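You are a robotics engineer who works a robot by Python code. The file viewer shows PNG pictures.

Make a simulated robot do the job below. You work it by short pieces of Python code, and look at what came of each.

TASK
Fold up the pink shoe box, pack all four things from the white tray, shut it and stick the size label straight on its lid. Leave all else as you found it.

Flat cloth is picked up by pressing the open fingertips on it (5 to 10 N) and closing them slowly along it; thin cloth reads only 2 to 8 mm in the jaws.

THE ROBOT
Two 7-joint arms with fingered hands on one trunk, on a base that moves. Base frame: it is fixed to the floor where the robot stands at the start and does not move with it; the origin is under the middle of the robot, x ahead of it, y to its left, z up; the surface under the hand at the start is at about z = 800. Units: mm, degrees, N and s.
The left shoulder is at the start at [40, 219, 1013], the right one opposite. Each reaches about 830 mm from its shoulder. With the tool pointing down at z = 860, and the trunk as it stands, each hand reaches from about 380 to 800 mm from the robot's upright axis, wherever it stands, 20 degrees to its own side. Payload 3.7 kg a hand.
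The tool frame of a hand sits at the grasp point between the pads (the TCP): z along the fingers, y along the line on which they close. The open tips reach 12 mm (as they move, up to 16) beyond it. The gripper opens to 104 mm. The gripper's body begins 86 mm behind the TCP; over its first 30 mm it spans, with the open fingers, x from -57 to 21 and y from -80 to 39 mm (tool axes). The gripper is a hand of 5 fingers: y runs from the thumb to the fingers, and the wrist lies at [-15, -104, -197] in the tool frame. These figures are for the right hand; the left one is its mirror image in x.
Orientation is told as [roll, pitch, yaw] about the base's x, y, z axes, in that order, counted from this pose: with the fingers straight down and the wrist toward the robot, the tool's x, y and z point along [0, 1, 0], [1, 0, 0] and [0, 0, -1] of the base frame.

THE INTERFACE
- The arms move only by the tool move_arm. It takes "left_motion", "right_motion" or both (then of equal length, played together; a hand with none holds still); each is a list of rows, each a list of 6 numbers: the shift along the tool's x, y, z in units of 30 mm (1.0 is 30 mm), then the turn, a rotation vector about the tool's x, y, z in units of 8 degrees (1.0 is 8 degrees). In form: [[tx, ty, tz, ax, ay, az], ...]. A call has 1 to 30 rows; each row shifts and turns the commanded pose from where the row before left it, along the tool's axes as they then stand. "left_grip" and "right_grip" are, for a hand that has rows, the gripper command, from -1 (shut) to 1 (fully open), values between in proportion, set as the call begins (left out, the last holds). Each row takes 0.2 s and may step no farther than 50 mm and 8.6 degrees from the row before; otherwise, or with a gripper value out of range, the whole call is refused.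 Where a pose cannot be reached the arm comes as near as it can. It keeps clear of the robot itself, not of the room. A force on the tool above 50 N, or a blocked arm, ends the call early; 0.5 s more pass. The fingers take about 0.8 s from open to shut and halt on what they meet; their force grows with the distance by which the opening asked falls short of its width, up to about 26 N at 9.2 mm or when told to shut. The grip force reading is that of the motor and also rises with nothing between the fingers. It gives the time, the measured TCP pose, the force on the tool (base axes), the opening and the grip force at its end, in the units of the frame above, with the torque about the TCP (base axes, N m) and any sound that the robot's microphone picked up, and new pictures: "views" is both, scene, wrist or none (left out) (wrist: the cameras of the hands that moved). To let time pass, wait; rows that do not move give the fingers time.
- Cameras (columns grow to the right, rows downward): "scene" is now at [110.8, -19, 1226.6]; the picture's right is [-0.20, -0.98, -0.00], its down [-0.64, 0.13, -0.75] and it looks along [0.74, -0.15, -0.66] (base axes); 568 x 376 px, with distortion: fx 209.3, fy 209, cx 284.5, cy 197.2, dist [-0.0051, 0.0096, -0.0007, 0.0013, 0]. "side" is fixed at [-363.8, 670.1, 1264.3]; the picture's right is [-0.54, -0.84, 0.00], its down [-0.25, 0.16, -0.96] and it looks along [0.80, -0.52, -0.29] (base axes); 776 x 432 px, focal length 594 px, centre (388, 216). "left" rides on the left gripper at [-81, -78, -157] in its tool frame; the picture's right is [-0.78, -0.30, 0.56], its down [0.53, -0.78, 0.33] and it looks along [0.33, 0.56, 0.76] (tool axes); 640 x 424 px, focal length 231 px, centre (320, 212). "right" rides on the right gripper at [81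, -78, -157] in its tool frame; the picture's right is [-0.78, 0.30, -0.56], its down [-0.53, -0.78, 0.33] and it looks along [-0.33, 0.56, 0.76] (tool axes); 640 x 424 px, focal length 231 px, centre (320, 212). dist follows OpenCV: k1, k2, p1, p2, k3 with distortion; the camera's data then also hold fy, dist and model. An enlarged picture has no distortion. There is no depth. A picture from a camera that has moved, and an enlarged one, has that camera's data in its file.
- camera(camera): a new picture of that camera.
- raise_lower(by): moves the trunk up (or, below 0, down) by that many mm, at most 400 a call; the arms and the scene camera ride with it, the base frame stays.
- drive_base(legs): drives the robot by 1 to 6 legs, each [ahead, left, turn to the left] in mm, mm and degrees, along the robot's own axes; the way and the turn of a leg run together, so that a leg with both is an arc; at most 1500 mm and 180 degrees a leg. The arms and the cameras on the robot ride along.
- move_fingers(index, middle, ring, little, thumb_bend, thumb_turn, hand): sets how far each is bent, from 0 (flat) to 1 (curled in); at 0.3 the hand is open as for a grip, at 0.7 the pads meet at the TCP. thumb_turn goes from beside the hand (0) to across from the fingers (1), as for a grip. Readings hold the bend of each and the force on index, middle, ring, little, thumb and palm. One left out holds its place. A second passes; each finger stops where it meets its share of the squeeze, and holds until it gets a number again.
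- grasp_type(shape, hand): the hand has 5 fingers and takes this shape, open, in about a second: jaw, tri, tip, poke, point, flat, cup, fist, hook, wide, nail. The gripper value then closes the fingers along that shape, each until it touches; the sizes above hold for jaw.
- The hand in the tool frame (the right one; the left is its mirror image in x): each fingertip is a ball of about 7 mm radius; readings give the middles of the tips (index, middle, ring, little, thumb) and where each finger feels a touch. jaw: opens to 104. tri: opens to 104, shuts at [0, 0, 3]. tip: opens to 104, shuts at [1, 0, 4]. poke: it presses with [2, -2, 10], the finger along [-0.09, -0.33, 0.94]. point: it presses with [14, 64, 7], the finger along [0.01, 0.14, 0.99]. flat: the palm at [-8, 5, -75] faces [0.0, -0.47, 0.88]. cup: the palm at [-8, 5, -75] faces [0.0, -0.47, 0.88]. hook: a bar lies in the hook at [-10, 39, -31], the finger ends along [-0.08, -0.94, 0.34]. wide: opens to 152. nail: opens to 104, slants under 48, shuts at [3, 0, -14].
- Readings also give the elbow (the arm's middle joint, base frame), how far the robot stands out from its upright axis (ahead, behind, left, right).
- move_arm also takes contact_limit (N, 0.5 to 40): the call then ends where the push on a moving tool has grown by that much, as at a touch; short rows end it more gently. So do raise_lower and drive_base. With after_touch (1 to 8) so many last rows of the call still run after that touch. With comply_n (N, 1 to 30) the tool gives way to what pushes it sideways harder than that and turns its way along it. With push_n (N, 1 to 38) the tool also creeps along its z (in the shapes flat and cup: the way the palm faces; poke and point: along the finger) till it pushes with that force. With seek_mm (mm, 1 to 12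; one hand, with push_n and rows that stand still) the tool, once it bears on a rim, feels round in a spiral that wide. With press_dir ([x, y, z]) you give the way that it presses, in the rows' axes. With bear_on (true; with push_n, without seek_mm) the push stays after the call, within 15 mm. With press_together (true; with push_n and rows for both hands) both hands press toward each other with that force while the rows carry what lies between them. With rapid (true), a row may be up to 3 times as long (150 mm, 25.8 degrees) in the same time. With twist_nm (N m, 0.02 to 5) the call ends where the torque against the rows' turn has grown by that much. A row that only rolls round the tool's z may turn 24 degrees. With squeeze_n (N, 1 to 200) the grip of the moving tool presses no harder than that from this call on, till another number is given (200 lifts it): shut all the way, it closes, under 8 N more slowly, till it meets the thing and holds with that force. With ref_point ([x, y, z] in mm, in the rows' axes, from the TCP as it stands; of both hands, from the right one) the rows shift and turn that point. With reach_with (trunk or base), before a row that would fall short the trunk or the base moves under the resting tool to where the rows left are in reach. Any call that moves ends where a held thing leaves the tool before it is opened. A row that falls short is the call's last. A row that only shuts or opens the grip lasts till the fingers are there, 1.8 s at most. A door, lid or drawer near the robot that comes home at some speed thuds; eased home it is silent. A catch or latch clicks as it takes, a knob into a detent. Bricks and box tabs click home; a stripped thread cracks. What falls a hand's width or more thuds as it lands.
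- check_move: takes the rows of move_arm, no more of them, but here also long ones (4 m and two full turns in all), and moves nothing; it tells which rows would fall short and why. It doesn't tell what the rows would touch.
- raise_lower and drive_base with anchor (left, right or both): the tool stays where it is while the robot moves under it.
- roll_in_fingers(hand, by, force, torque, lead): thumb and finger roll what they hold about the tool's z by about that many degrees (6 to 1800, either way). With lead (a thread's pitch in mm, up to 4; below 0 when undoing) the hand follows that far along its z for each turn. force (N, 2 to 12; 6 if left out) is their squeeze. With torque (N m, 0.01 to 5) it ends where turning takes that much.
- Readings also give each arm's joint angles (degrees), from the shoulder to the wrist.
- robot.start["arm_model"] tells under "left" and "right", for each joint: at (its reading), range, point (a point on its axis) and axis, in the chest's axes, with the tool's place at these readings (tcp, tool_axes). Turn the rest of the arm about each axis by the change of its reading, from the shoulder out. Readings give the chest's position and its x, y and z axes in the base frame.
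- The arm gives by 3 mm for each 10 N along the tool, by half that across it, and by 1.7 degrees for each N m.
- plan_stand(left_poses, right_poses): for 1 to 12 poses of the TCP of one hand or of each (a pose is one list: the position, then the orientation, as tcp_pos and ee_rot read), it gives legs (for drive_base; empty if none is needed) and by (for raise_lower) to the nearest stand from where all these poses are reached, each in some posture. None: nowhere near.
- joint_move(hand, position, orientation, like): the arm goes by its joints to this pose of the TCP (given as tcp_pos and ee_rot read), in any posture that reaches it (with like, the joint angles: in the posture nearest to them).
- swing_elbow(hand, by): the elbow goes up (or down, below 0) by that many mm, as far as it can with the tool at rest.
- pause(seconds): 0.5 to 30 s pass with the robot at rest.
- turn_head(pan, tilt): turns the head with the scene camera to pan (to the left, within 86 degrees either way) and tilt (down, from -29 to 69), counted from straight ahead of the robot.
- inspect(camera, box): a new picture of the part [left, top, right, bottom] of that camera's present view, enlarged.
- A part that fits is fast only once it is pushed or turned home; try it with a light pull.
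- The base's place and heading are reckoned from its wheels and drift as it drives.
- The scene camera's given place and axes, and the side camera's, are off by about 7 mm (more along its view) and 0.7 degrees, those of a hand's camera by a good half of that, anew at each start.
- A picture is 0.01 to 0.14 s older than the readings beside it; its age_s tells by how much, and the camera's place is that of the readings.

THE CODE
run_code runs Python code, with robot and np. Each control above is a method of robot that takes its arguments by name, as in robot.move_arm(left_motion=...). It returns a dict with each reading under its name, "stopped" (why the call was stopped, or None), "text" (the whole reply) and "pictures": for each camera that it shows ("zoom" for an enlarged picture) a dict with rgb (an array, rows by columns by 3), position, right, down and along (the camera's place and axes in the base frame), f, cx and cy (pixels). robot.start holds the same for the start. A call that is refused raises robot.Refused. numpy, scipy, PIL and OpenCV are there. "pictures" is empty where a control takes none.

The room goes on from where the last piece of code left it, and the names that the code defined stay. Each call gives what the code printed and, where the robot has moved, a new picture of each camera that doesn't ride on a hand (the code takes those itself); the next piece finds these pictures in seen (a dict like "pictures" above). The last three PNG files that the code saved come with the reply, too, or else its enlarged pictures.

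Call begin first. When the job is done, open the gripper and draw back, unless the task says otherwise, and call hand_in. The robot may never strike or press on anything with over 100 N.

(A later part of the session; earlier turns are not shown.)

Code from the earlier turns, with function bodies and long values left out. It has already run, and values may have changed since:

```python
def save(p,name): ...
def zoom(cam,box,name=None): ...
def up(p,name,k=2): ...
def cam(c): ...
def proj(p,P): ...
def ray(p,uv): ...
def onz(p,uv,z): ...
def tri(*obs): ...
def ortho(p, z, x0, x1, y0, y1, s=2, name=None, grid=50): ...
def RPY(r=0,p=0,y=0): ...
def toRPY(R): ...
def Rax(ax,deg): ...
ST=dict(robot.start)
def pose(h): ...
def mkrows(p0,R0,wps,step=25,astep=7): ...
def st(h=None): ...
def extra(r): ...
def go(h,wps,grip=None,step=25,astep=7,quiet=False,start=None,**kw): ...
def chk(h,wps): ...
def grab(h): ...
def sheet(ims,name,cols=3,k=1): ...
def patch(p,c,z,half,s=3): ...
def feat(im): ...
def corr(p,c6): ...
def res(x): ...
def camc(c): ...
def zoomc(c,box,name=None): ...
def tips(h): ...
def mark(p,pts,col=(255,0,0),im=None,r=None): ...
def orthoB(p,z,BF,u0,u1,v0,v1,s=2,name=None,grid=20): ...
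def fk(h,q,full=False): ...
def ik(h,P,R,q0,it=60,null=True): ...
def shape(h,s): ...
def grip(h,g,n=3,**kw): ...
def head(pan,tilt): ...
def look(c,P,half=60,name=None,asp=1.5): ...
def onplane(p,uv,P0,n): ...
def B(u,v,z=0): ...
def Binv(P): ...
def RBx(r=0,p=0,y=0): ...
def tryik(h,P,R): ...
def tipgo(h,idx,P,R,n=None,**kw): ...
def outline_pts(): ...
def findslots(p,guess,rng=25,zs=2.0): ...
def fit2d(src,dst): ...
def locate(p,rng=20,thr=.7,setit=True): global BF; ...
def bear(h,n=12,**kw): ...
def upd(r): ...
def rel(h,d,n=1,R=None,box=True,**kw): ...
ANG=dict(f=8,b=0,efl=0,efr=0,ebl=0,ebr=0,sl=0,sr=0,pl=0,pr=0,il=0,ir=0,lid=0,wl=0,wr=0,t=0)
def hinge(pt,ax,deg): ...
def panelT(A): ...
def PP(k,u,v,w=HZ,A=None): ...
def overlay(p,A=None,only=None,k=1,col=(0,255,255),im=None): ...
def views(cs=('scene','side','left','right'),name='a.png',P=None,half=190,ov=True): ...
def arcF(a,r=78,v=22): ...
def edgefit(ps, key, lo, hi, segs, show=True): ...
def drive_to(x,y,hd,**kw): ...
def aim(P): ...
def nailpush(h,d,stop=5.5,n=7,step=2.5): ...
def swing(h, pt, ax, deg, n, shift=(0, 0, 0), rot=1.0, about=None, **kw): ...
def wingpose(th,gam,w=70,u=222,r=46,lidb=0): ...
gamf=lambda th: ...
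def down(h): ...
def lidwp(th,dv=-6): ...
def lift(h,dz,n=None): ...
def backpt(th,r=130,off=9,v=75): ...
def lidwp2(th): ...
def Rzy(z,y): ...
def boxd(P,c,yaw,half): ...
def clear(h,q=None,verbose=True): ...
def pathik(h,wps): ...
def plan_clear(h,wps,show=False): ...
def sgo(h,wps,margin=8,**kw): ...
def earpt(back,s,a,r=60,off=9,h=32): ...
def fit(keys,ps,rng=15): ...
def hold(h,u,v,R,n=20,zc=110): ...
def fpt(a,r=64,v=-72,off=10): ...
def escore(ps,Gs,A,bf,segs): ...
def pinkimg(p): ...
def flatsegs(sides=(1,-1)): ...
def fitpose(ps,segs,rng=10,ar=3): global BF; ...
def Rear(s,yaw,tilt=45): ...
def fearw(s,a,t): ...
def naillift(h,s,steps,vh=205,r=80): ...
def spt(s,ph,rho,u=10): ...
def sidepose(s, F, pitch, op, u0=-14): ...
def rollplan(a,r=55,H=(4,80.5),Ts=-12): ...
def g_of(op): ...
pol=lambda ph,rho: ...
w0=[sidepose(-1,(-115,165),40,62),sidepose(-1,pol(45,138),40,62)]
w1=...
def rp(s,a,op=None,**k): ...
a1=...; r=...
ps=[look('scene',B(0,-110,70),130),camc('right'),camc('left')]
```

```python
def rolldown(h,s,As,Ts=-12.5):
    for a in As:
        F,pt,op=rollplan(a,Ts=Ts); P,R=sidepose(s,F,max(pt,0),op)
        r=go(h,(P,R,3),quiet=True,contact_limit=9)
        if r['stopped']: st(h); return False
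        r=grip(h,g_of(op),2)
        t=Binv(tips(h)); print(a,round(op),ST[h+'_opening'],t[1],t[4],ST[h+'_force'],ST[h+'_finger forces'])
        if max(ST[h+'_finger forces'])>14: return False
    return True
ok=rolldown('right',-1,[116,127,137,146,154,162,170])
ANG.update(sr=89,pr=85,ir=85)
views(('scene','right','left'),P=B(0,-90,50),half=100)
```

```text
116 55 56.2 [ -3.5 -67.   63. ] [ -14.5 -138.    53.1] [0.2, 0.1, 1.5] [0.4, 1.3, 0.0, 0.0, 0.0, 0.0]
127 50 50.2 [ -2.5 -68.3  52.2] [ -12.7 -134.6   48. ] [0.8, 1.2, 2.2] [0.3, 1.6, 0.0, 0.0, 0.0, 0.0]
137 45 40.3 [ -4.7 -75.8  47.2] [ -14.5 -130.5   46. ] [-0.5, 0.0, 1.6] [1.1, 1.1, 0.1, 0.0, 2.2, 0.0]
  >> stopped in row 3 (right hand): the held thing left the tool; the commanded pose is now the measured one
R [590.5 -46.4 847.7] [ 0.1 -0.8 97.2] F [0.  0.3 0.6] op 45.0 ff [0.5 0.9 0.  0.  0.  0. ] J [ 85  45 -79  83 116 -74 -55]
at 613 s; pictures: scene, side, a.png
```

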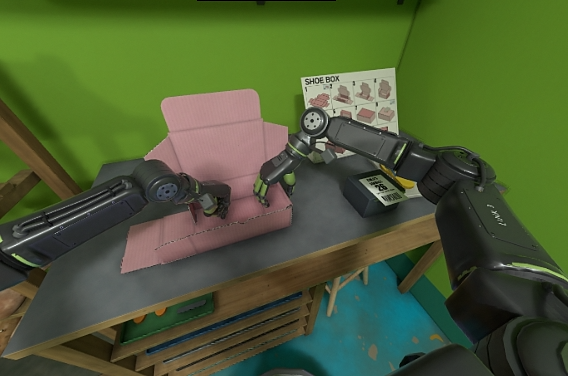

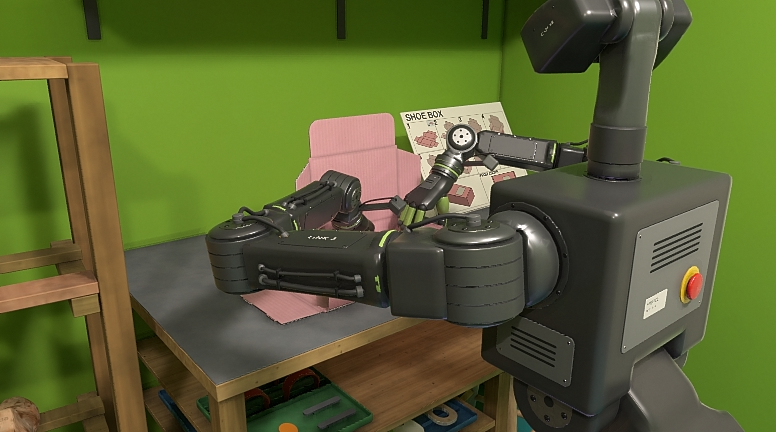

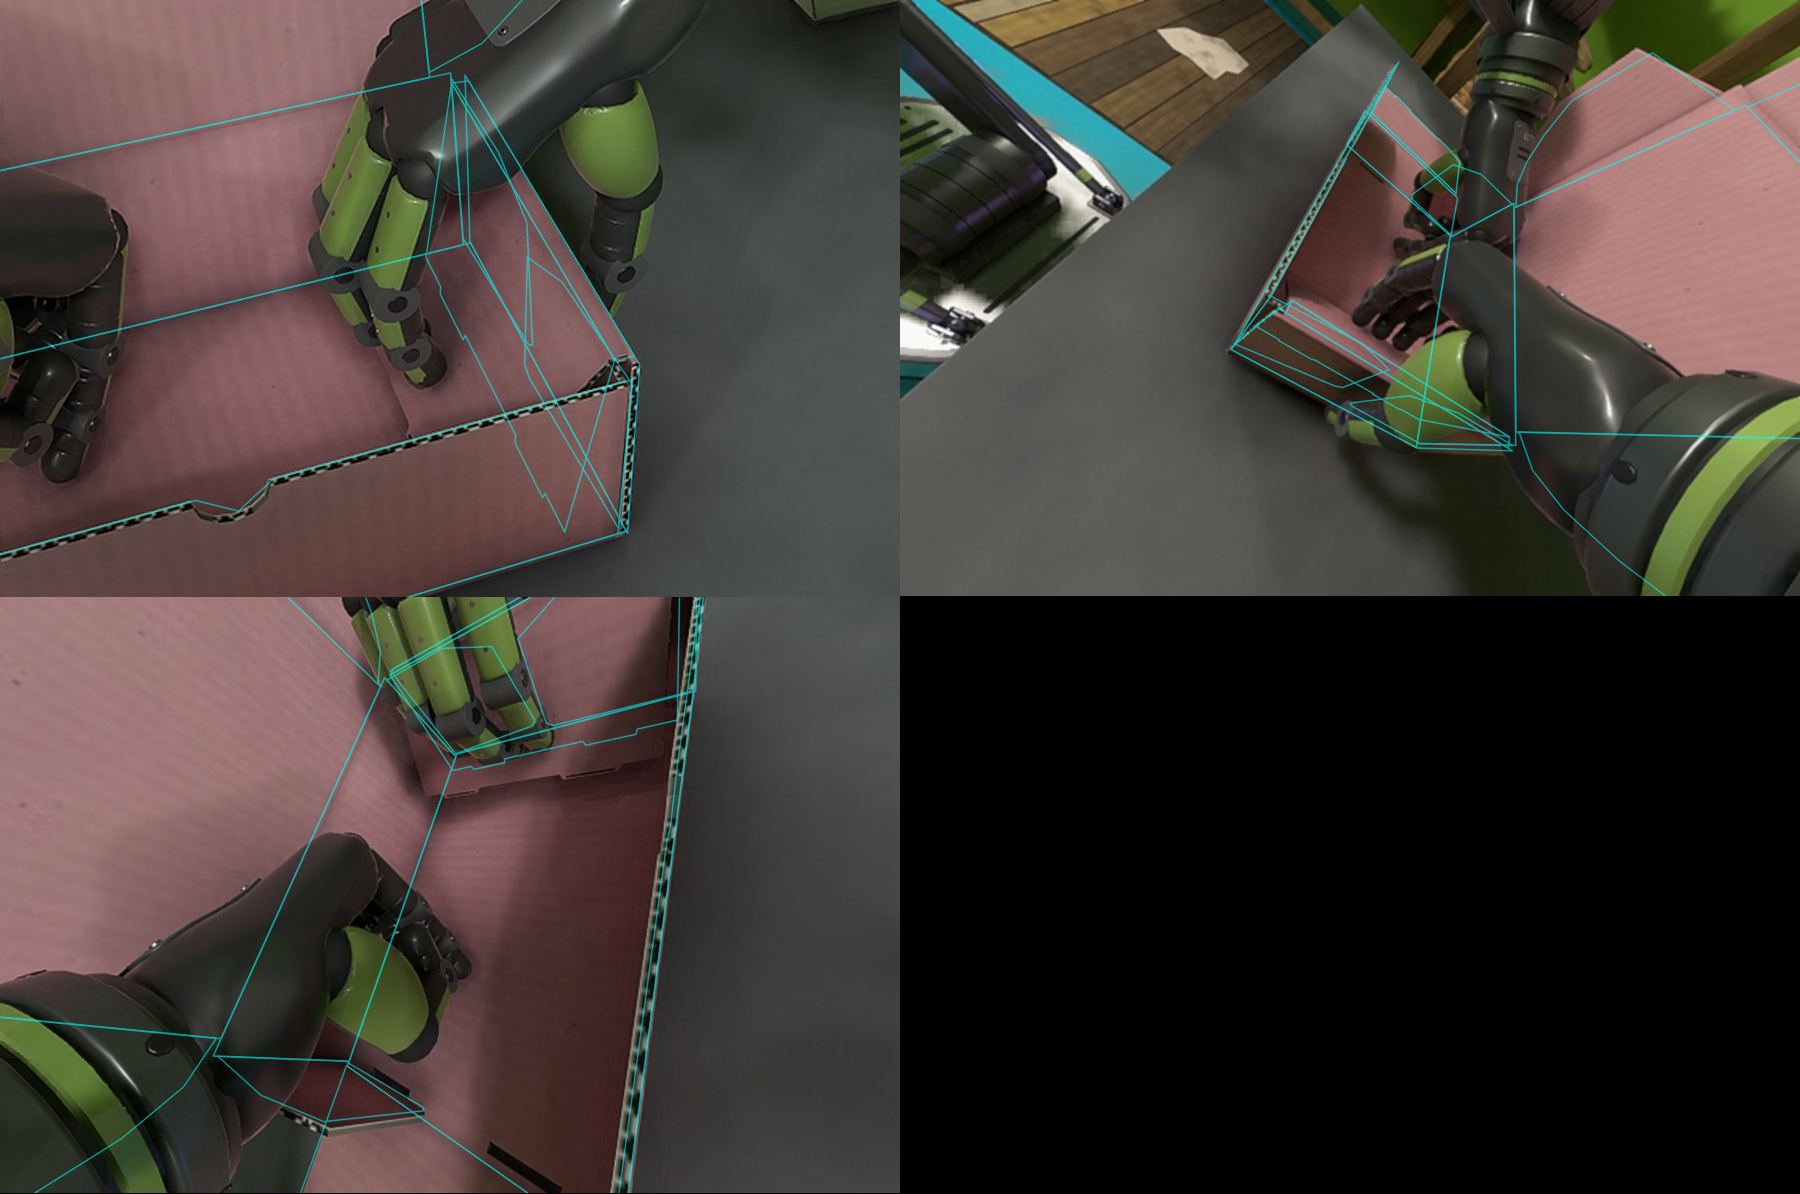

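```python
def rolldown(h,s,As,Ts=-11.5):
    for a in As:
        F,pt,op=rollplan(a,Ts=Ts); P,R=sidepose(s,F,max(pt,0),op)
        for k in range(2):
            r=go(h,(P,R,3),quiet=True,contact_limit=9)
            if not(r['stopped'] and 'held thing' in r['text']): break
        if r['stopped'] and 'held thing' not in r['text']: st(h); return False
        r=grip(h,g_of(op),2)
        t=Binv(tips(h)); print(a,round(op),ST[h+'_opening'],t[1],t[4],ST[h+'_force'],ST[h+'_finger forces'])
        if max(ST[h+'_finger forces'])>14: return False
    return True
ok=rolldown('right',-1,[146,154,162,170,178])
ANG.update(sr=90,pr=90,ir=88)
views(('scene','right','left'),P=B(0,-90,50),half=100)
```

```text
146 38 36.2 [ -1.9 -81.2  37.8] [ -13.8 -131.5   39.8] [0.1, 1.0, 1.4] [0.7, 0.6, 0.0, 0.1, 0.9, 0.0]
  >> stopped in row 3 (right hand): the held thing left the tool; the commanded pose is now the measured one
154 32 28.9 [ -1.5 -88.4  34.9] [ -13.4 -130.2   36.2] [0.7, -1.7, 0.2] [1.4, 0.2, 0.0, 0.0, 2.2, 0.0]
  >> stopped in row 3 (right hand): the held thing left the tool; the commanded pose is now the measured one
162 25 21.8 [ -3.6 -94.9  30.6] [ -14.6 -130.9   31.2] [0.7, 0.3, 0.4] [0.7, 0.9, 0.1, 0.0, 1.3, 0.1]
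  >> stopped in row 3 (right hand): the held thing left the tool; the commanded pose is now the measured one
R [591.6 -54.1 834.9] [-0.2  0.  97.3] F [0.1 0.7 0.4] op 26.1 ff [0.7 0.5 0.1 0.  0.  0. ] J [ 84  45 -79  83 115 -74 -56]
   err [ 0.9 -3.8 -2.1] 0.2
170 18 22.0 [ -2.5 -95.6  29.9] [ -14.9 -129.2   32.1] [0.1, 2.4, 1.5] [7.3, 4.8, 1.9, 0.2, 10.5, 0.0]
R [591.4 -57.9 835.5] [ 0.1 -0.5 97.8] F [ 1.  10.7  5.7] op 21.4 ff [7.2 4.8 2.7 1.1 4.4 0. ] J [ 84  46 -78  82 116 -75 -58]
   err [ 1.6 -3.6 -4.7] 0.6
178 10 19.0 [  -4.7 -102.    29.5] [ -14.8 -129.7   31.5] [0.3, 7.5, 4.6] [13.2, 7.1, 3.2, 1.0, 16.8, 0.1]
at 629 s; pictures: scene, side, a.png
```

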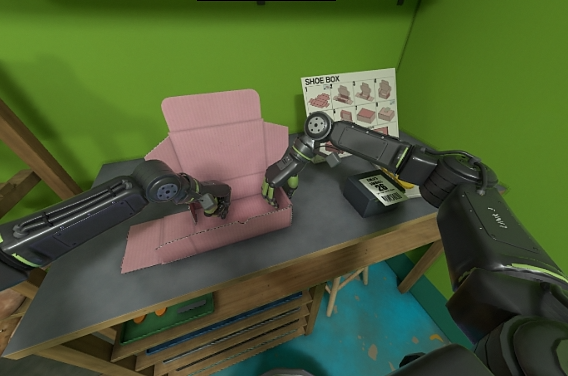

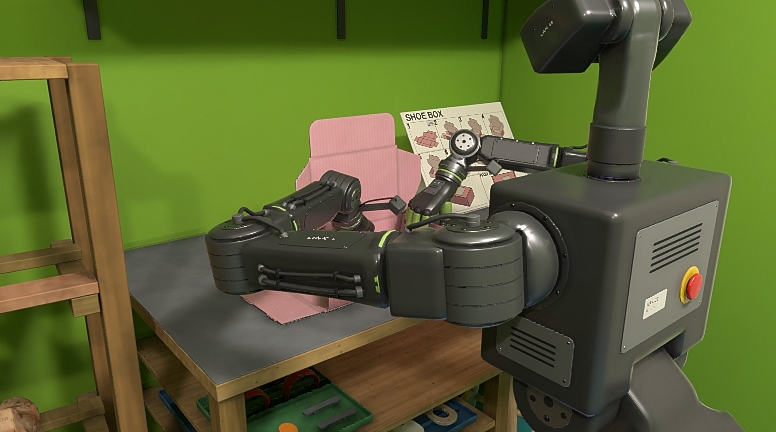

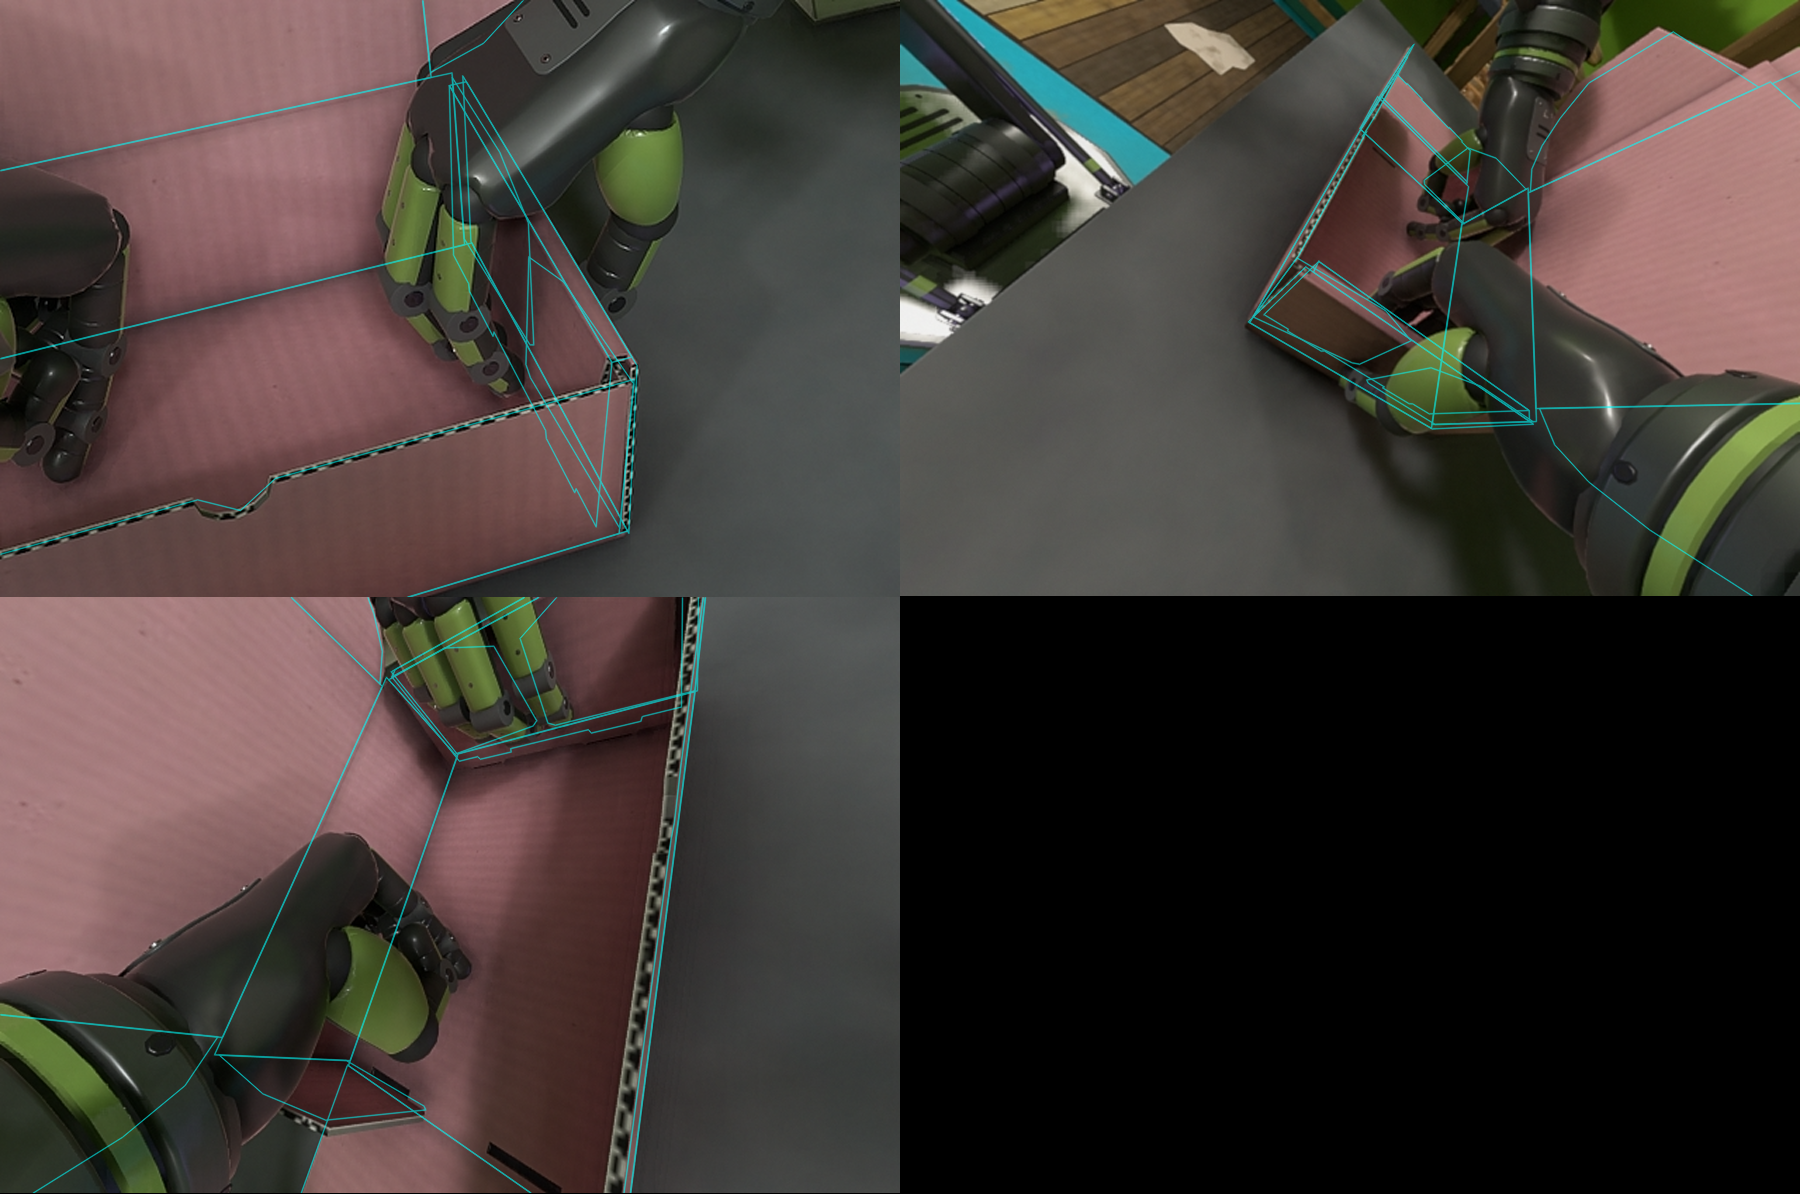

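```python
z1=look('left',B(0,-110,8),45,asp=2.2); z2=look('scene',B(-70,-115,70),22); z3=look('right',B(-75,-118,70),25); z4=look('scene',B(50,-112,30),45)
sheet([z1,z2,z3,z4],'a.png',2,1.4); print(ST['right_touch'],ST['right_gripper_force'])
```

```text
[[6.9, 13.1, 3.9], [-9.9, 12.3, 3.5], [-27.1, 12.2, 0.2], [-41.6, 10.1, -12.7], [1.3, -5.4, 1.4]] 25.8
at 629 s; pictures: a.png
```

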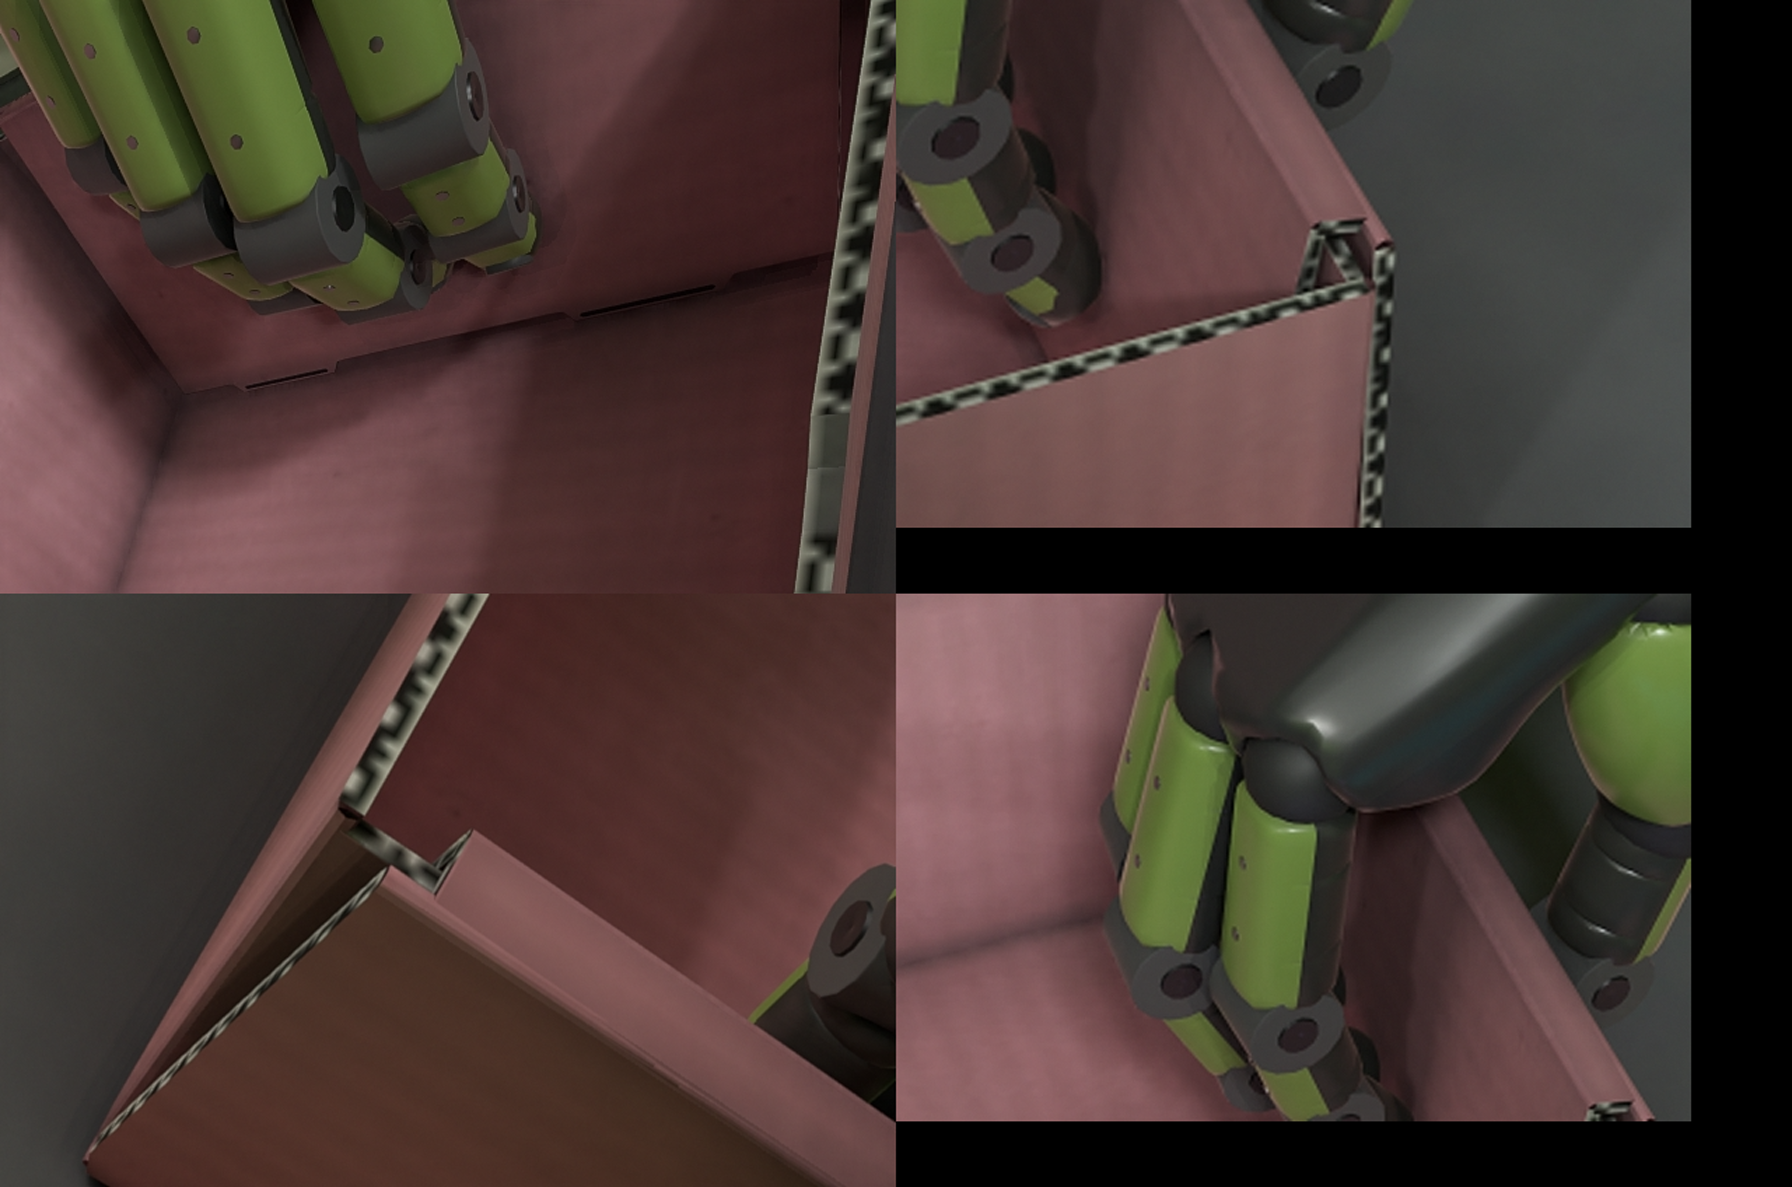

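```python
st(); print(Binv(tips('right'))); print(ST['right_touch'])
views(ov=False,P=B(0,-60,40),half=130)
```

```text
L [607.4 103.1 808.2] [ -0.3  -3.4 -43.1] F [ 0.3 -0.5 18.6] op 0.0 ff [18.7  0.   0.1  0.   0.   0.1] J [ 82  26 -84  90  72 -54  17]
R [592.3 -59.7 833.7] [ 0.1 -0.5 97.7] F [0.3 7.5 4.6] op 19.0 ff [13.2  7.1  3.2  1.  16.8  0.1] J [ 83  46 -78  82 116 -75 -58]
[[ -21.7 -101.6   30.2]
 [  -4.7 -102.    29.5]
 [  12.2 -101.8   32.7]
 [  27.6 -104.    45.7]
 [ -14.8 -129.7   31.5]]
[[6.9, 13.1, 3.9], [-9.9, 12.3, 3.5], [-27.1, 12.2, 0.2], [-41.6, 10.1, -12.7], [1.3, -5.4, 1.4]]
at 629 s; pictures: a.png
```

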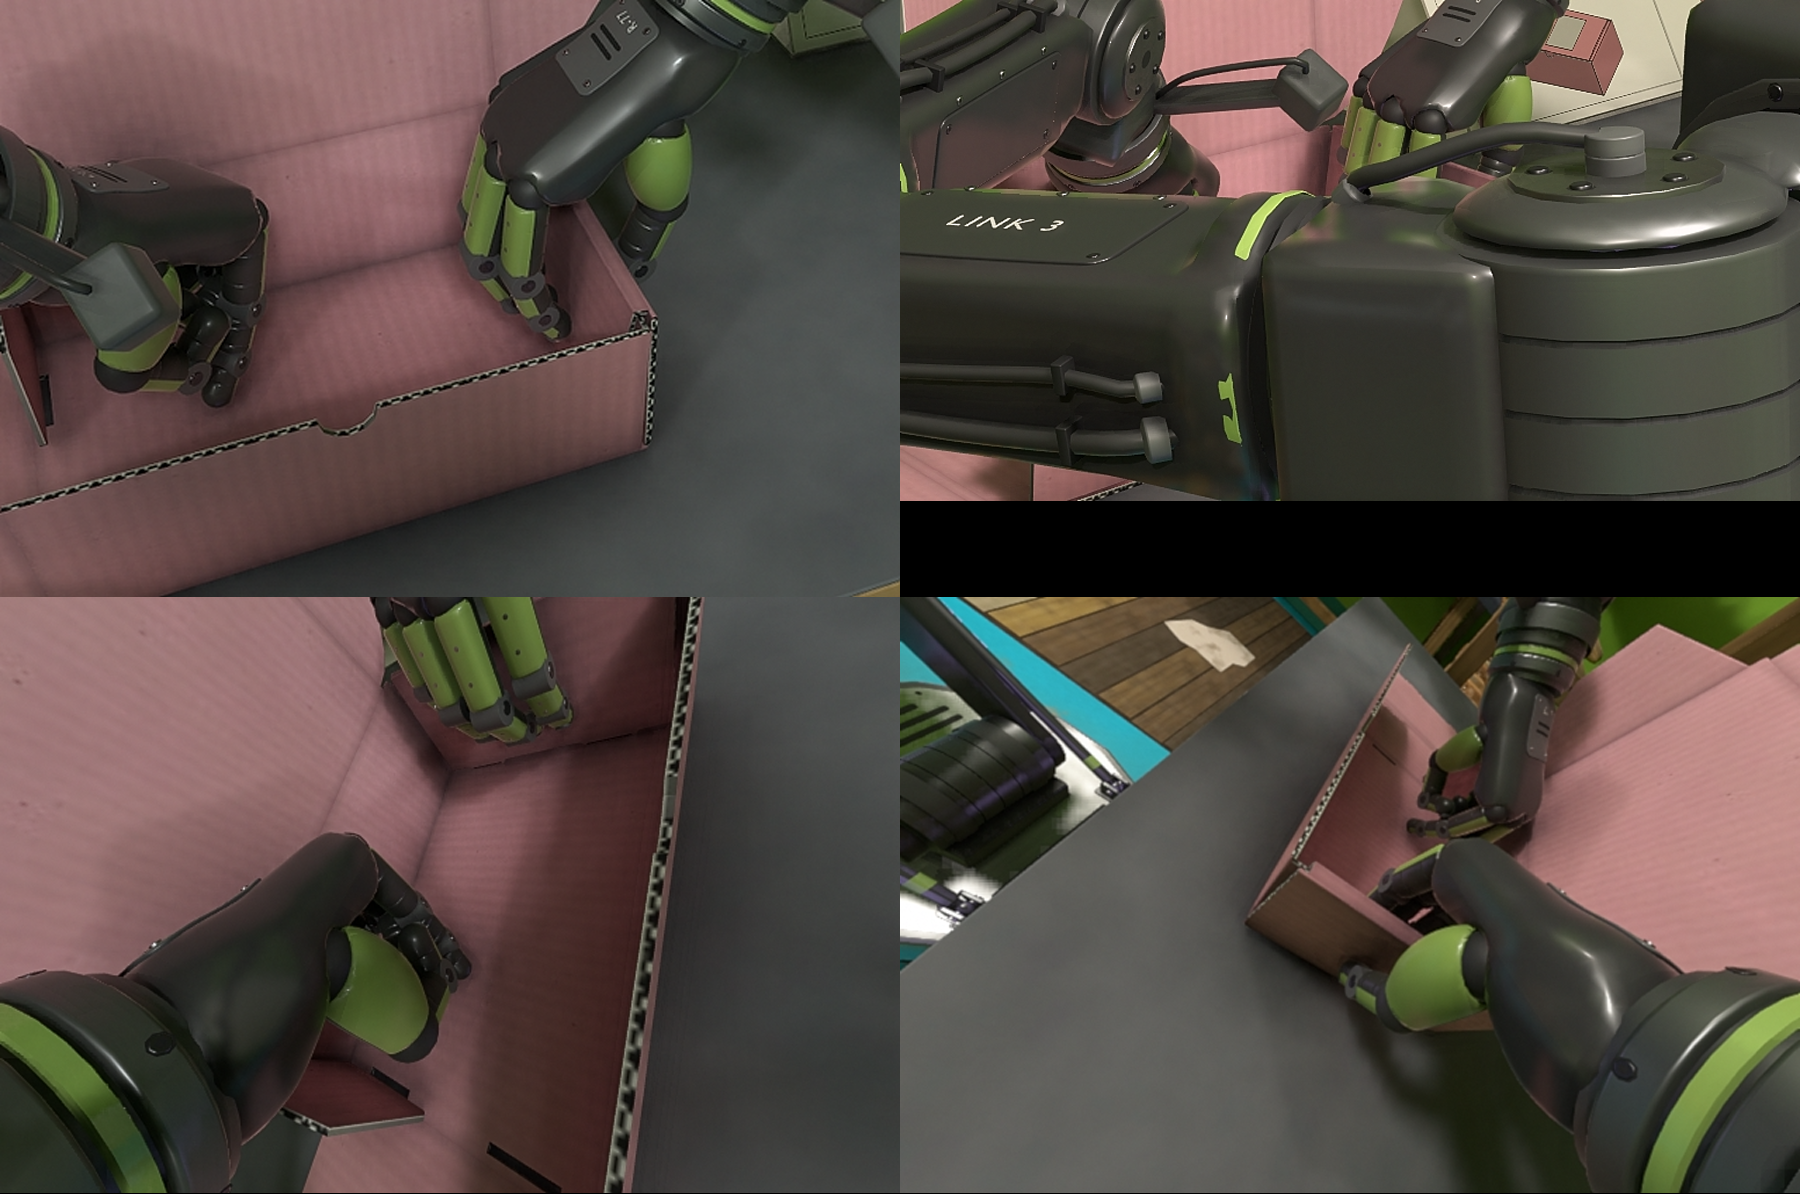

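```python
h='right'
def rd(h):
    t=Binv(tips(h)); print(ST[h+'_opening'],t[1],t[4],ST[h+'_force'],ST[h+'_finger forces'])
r=grip(h,-1,3); rd(h)
for i in range(3):
    r=go(h,(pose(h)[0]+[0,0,2],pose(h)[1],3),quiet=True); rd(h)
    if ST[h+'_opening']<12: break
print(r['text'])
```

```text
18.3 [  -5.2 -103.4   29.1] [ -16.5 -129.3   31.6] [-1.1, 5.8, 4.1] [12.2, 6.5, 2.7, 0.8, 16.0, 0.0]
R [592.7 -64.2 832.7] [ 0.4 -0.1 97.6] F [-0.2  1.8  2.4] op 14.1 ff [12.1  5.6  1.   0.7 17.1  0. ] J [ 84  46 -78  82 116 -75 -58]
   err [-1.5  3.   3. ] 0.5
14.1 [  -3.3 -110.2   29.7] [ -15.7 -129.6   31.6] [-0.2, 1.8, 2.4] [12.1, 5.6, 1.0, 0.7, 17.1, 0.0]
10.6 [  -4.  -109.1   29.7] [ -15.1 -127.9   31.5] [2.5, 4.0, 0.5] [12.6, 6.9, 1.5, 0.6, 17.8, 0.1]
clock: 631.5
left_tcp_pos: [607.9, 102.9, 808.2]
left_ee_rot: [-0.4, -3.3, -43.0]
left_force: [0.4, -1.1, 19.9]
left_still pressing with: 20
left_torque: [0.03, 0.27, 0.01]
left_opening: 0.0
left_gripper_force: 0.0
left_shape: poke
left_bend: [0.76, 0.93, 0.95, 0.96, 1.0, 1.0]
left_finger forces: [20.2, 0.0, 0.0, 0.1, 0.0, 0.0]
left_fingertips: [[-4.7, -10.6, -3.2], [8.8, -4.1, -46.8], [24.8, -7.2, -55.8], [37.3, -9.0, -62.1], [-5.8, -2.9, -41.3]]
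left_touch: [[-8.0, -11.3, 5.0], -, -, -, -]
left_joint angles: [82.3, 25.8, -83.6, 90.1, 72.5, -53.9, 17.0]
left_elbow: [355.5, 425.2, 985.1]
right_tcp_pos: [592.4, -62.8, 834.1]
right_ee_rot: [0.4, 0.0, 97.5]
right_force: [2.5, 4.0, 0.5]
right_torque: [0.03, 0.01, 0.03]
right_opening: 10.6
right_gripper_force: 26.1
right_shape: jaw
right_bend: [0.67, 0.66, 0.66, 0.67, 0.68, 1.0]
right_finger forces: [12.6, 6.9, 1.5, 0.6, 17.8, 0.1]
right_fingertips: [[6.3, 12.0, 2.7], [-10.8, 12.9, 3.3], [-28.3, 13.1, -0.6], [-42.3, 12.6, -11.7], [0.3, -5.9, 1.6]]
right_touch: [[6.2, 8.0, 2.8], [-11.3, 7.9, 4.2], [-28.2, 7.9, -2.2], [-41.9, 8.1, -12.3], [1.2, -1.0, 1.1]]
right_joint angles: [83.6, 45.6, -78.5, 81.7, 115.5, -75.5, -57.4]
right_elbow: [393.0, -343.2, 1001.9]
right joints allow a turn about the tool's z of: [230.0, -120.0]
trunk travel left (down, up): [-261.0, 210.0]
robot x, y, heading: [69.2, 47.8, 7.1]
stands out: [601.0, 415.0, 406.0, 504.0]
chest position: [69.3, 49.6, 1022.5]
chest axes: [[0.9926, 0.1217, -0.0004], [-0.1217, 0.9926, 0.0004], [0.0004, -0.0003, 1.0]]
head pan, tilt: [-21.2, 42.4]
at 632 s; pictures: scene, side
```

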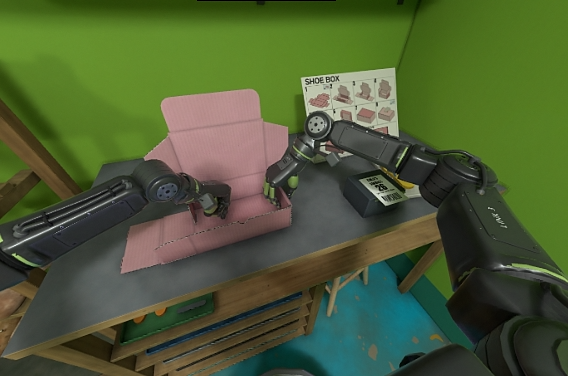

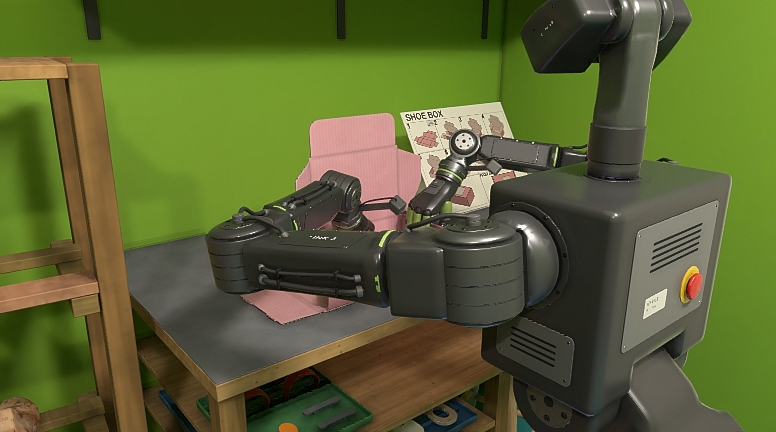

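```python
p=look('left',B(0,-115,10),70,'a.png')
```

```text
at 632 s; pictures: a.png
```

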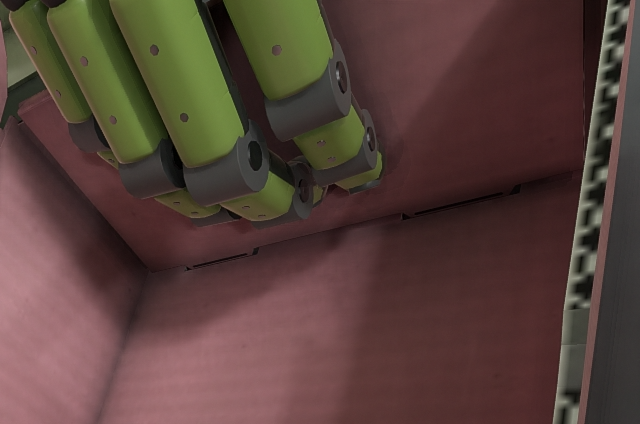

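```python
r=grip(h,-1,4); rd(h)
for i in range(2):
    r=go(h,(pose(h)[0]+[0,0,-2],pose(h)[1],3),quiet=True); rd(h)
a=look('left',B(-41,-116,3),22); b=look('left',B(41,-116,3),22); c=look('scene',B(-70,-118,70),30); d=look('right',B(-70,-120,70),35)
sheet([x['rgb'] for x in (a,b,c,d)],'a.png',2)
```

```text
10.9 [  -4.5 -109.5   30. ] [ -15.1 -127.8   31.5] [1.6, 3.6, -0.4] [12.2, 7.2, 2.2, 0.6, 18.8, 0.1]
10.9 [  -4.5 -109.5   29.9] [ -15.  -127.8   31.3] [0.0, 3.6, 2.2] [12.5, 7.4, 2.4, 0.8, 19.0, 0.1]
11.0 [  -5.2 -109.2   29.7] [ -15.6 -129.1   32.6] [0.2, 2.3, 5.6] [11.7, 7.5, 2.6, 1.0, 20.2, 0.1]
at 634 s; pictures: scene, side, a.png
```

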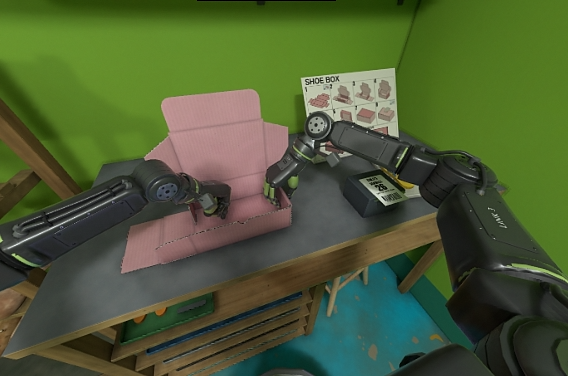

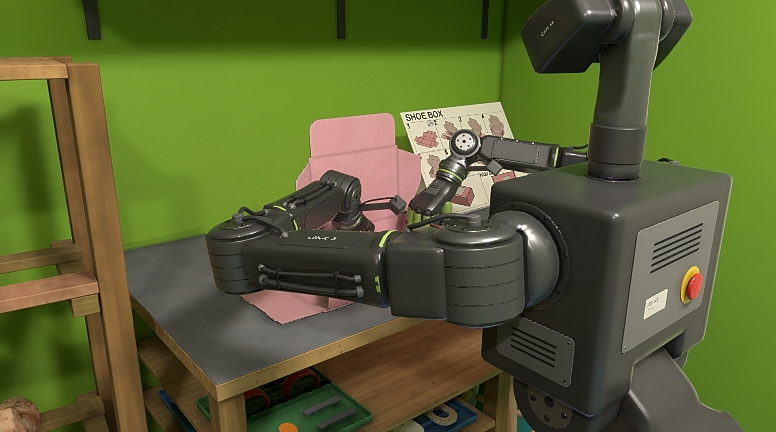

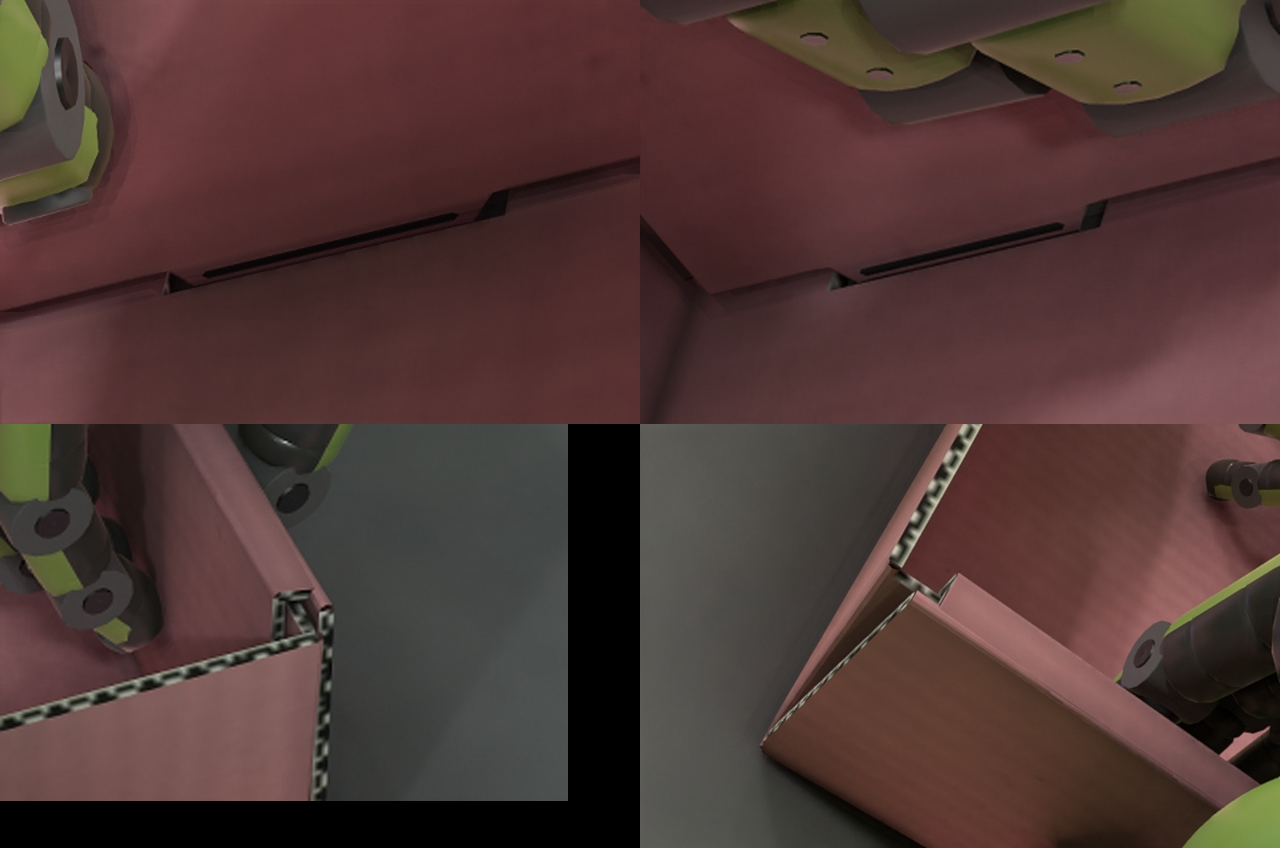

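```python
print([k for k in ST]); 
for i in range(2):
    r=go(h,(pose(h)[0]+[0,0,-2.5],pose(h)[1],3),quiet=True); rd(h)
a=look('left',B(-41,-116,3),22); b=look('left',B(41,-116,3),22); c=look('scene',B(-70,-118,70),30); d=look('right',B(-70,-120,70),35)
sheet([x['rgb'] for x in (a,b,c,d)],'a.png',2)
```

```text
['stopped', 'text', 'clock', 'left_tcp_pos', 'left_ee_rot', 'left_force', 'left_torque', 'left_opening', 'left_gripper_force', 'left_shape', 'left_bend', 'left_finger forces', 'left_fingertips', 'left_joint angles', 'left_elbow', 'right_tcp_pos', 'right_ee_rot', 'right_force', 'right_torque', 'right_opening', 'right_gripper_force', 'right_shape', 'right_bend', 'right_finger forces', 'right_fingertips', 'right_joint angles', 'right_elbow', 'trunk travel left (down, up)', 'robot x, y, heading', 'stands out', 'chest position', 'chest axes', 'head pan, tilt', 'pictures', 'arm_model', "right joints allow a turn about the tool's z of", 'right hand out of reach, approached as far as the arm can', "left joints allow a turn about the tool's z of", 'left_mean force', 'right_mean force', 'right_touch', 'stopped in row 20 (right hand)', 'left hand out of reach, approached as far as the arm can', 'left_touch', 'stopped in row 9 (left hand)', 'stopped in row 12 (left hand)', 'stopped in row 10 (left hand)', 'left_still pressing with', 'stopped in row 9 (right hand)', 'right_still pressing with', 'stopped in row 12 (right hand)', 'stopped in row 11 (right hand)', 'the left forearm leant on something, up to 11 N', 'stopped in row 10 (right hand)', 'stopped in row 8 (right hand)', 'stopped in row 3 (right hand)']
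11.2 [  -5.  -108.    29.8] [ -15.4 -127.9   32.7] [0.1, 1.6, 8.7] [11.8, 7.7, 2.6, 0.9, 21.0, 0.1]
11.2 [  -4.1 -108.4   30.3] [ -15.3 -127.5   32.4] [1.6, 1.7, 11.6] [11.7, 8.2, 2.4, 0.8, 21.6, 0.0]
at 636 s; pictures: scene, side, a.png
```

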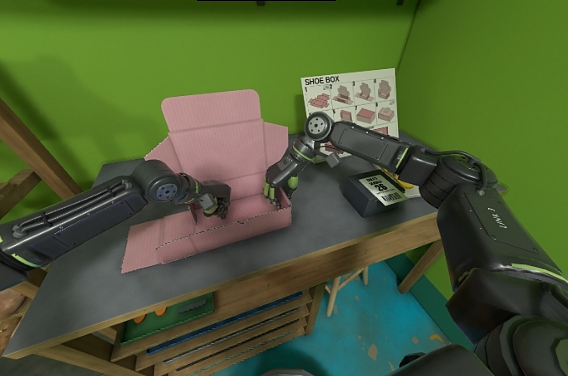

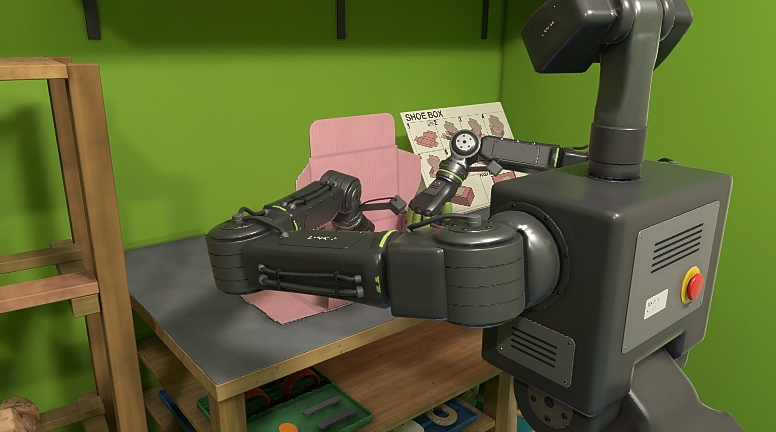

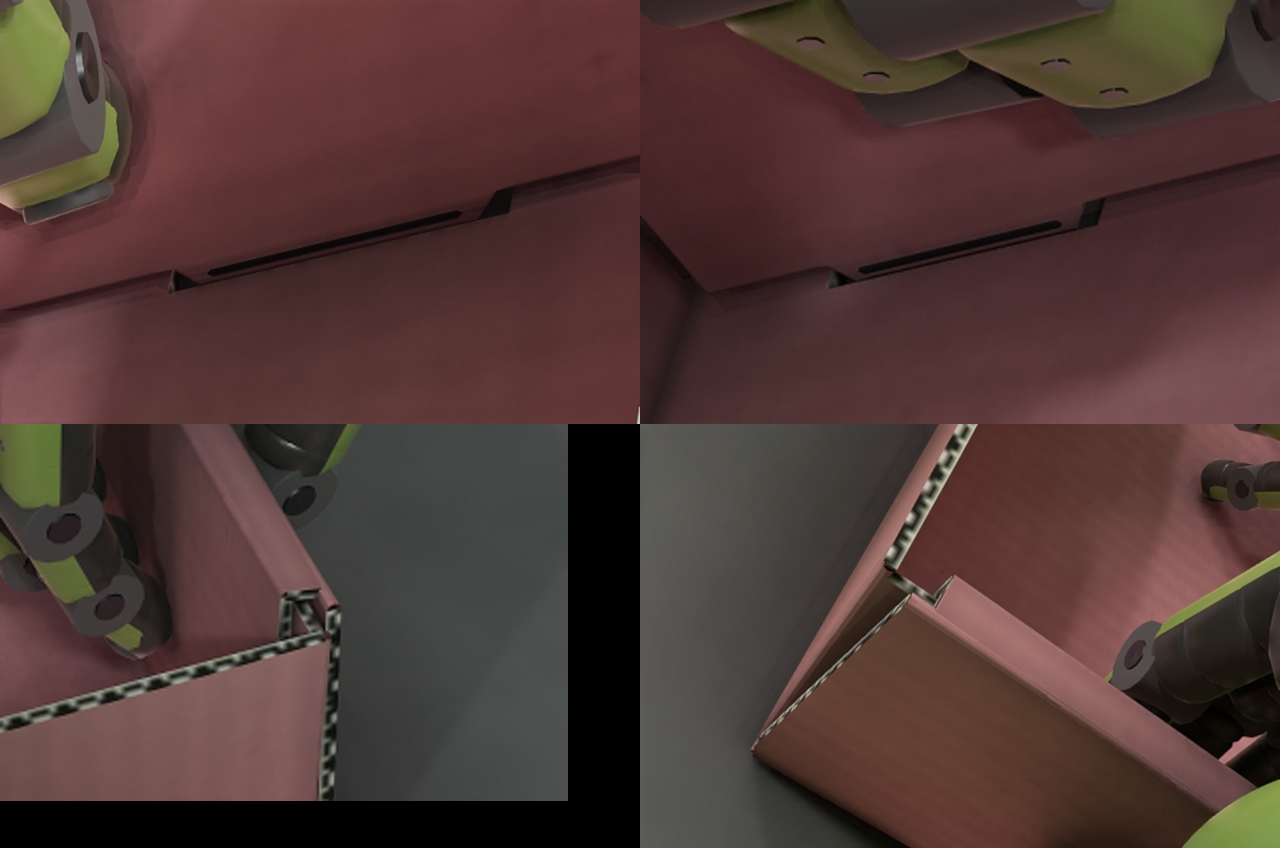

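```python
r=go(h,(pose(h)[0]+[0,0,6],pose(h)[1],3),quiet=True); rd(h)
for op in (6,10,14,20,28):
    r=grip(h,g_of(op),3); rd(h)
a=look('left',B(-41,-116,3),22); b=look('left',B(41,-116,3),22); c=look('scene',B(-70,-118,70),30); d=look('right',B(-70,-120,70),35)
sheet([x['rgb'] for x in (a,b,c,d)],'a.png',2)
```

```text
R [592.3 -61.1 833.9] [ 0.3 -0.1 97.5] F [-0.5  3.4  3.6] op 11.2 ff [11.7  8.   2.4  0.8 19.6  0. ] J [ 83  46 -78  82 115 -76 -58]
   err [0.  0.1 5.6] 0.4
11.2 [  -4.2 -108.5   30.6] [ -15.3 -127.6   32.9] [-0.5, 3.4, 3.6] [11.7, 8.0, 2.4, 0.8, 19.6, 0.0]
9.4 [  -3.6 -111.    29.2] [ -15.9 -129.    30.3] [-0.4, 2.0, 2.1] [5.5, 5.3, 0.9, 0.4, 10.0, 0.0]
  >> heard: click, click
9.2 [  -3.8 -108.6   28.9] [ -15.  -130.8   30. ] [-0.4, 1.3, 2.0] [1.3, 1.1, 0.6, 0.4, 1.3, 0.0]
15.2 [  -3.  -105.5   30.6] [ -13.8 -130.8   31.7] [-0.1, 0.4, -0.2] [0.8, 0.1, 0.0, 0.0, 0.0, 0.0]
18.6 [  -3.4 -104.8   28.7] [ -14.4 -139.9   29.5] [-0.1, -0.4, -0.4] [0.0, 0.0, 0.1, 0.0, 0.1, 0.0]
25.8 [  -3.  -100.    28.7] [ -13.9 -143.    30.1] [0.5, -0.8, -0.6] [0.1, 0.1, 0.0, 0.0, 0.1, 0.0]
at 644 s; pictures: scene, side, a.png
```

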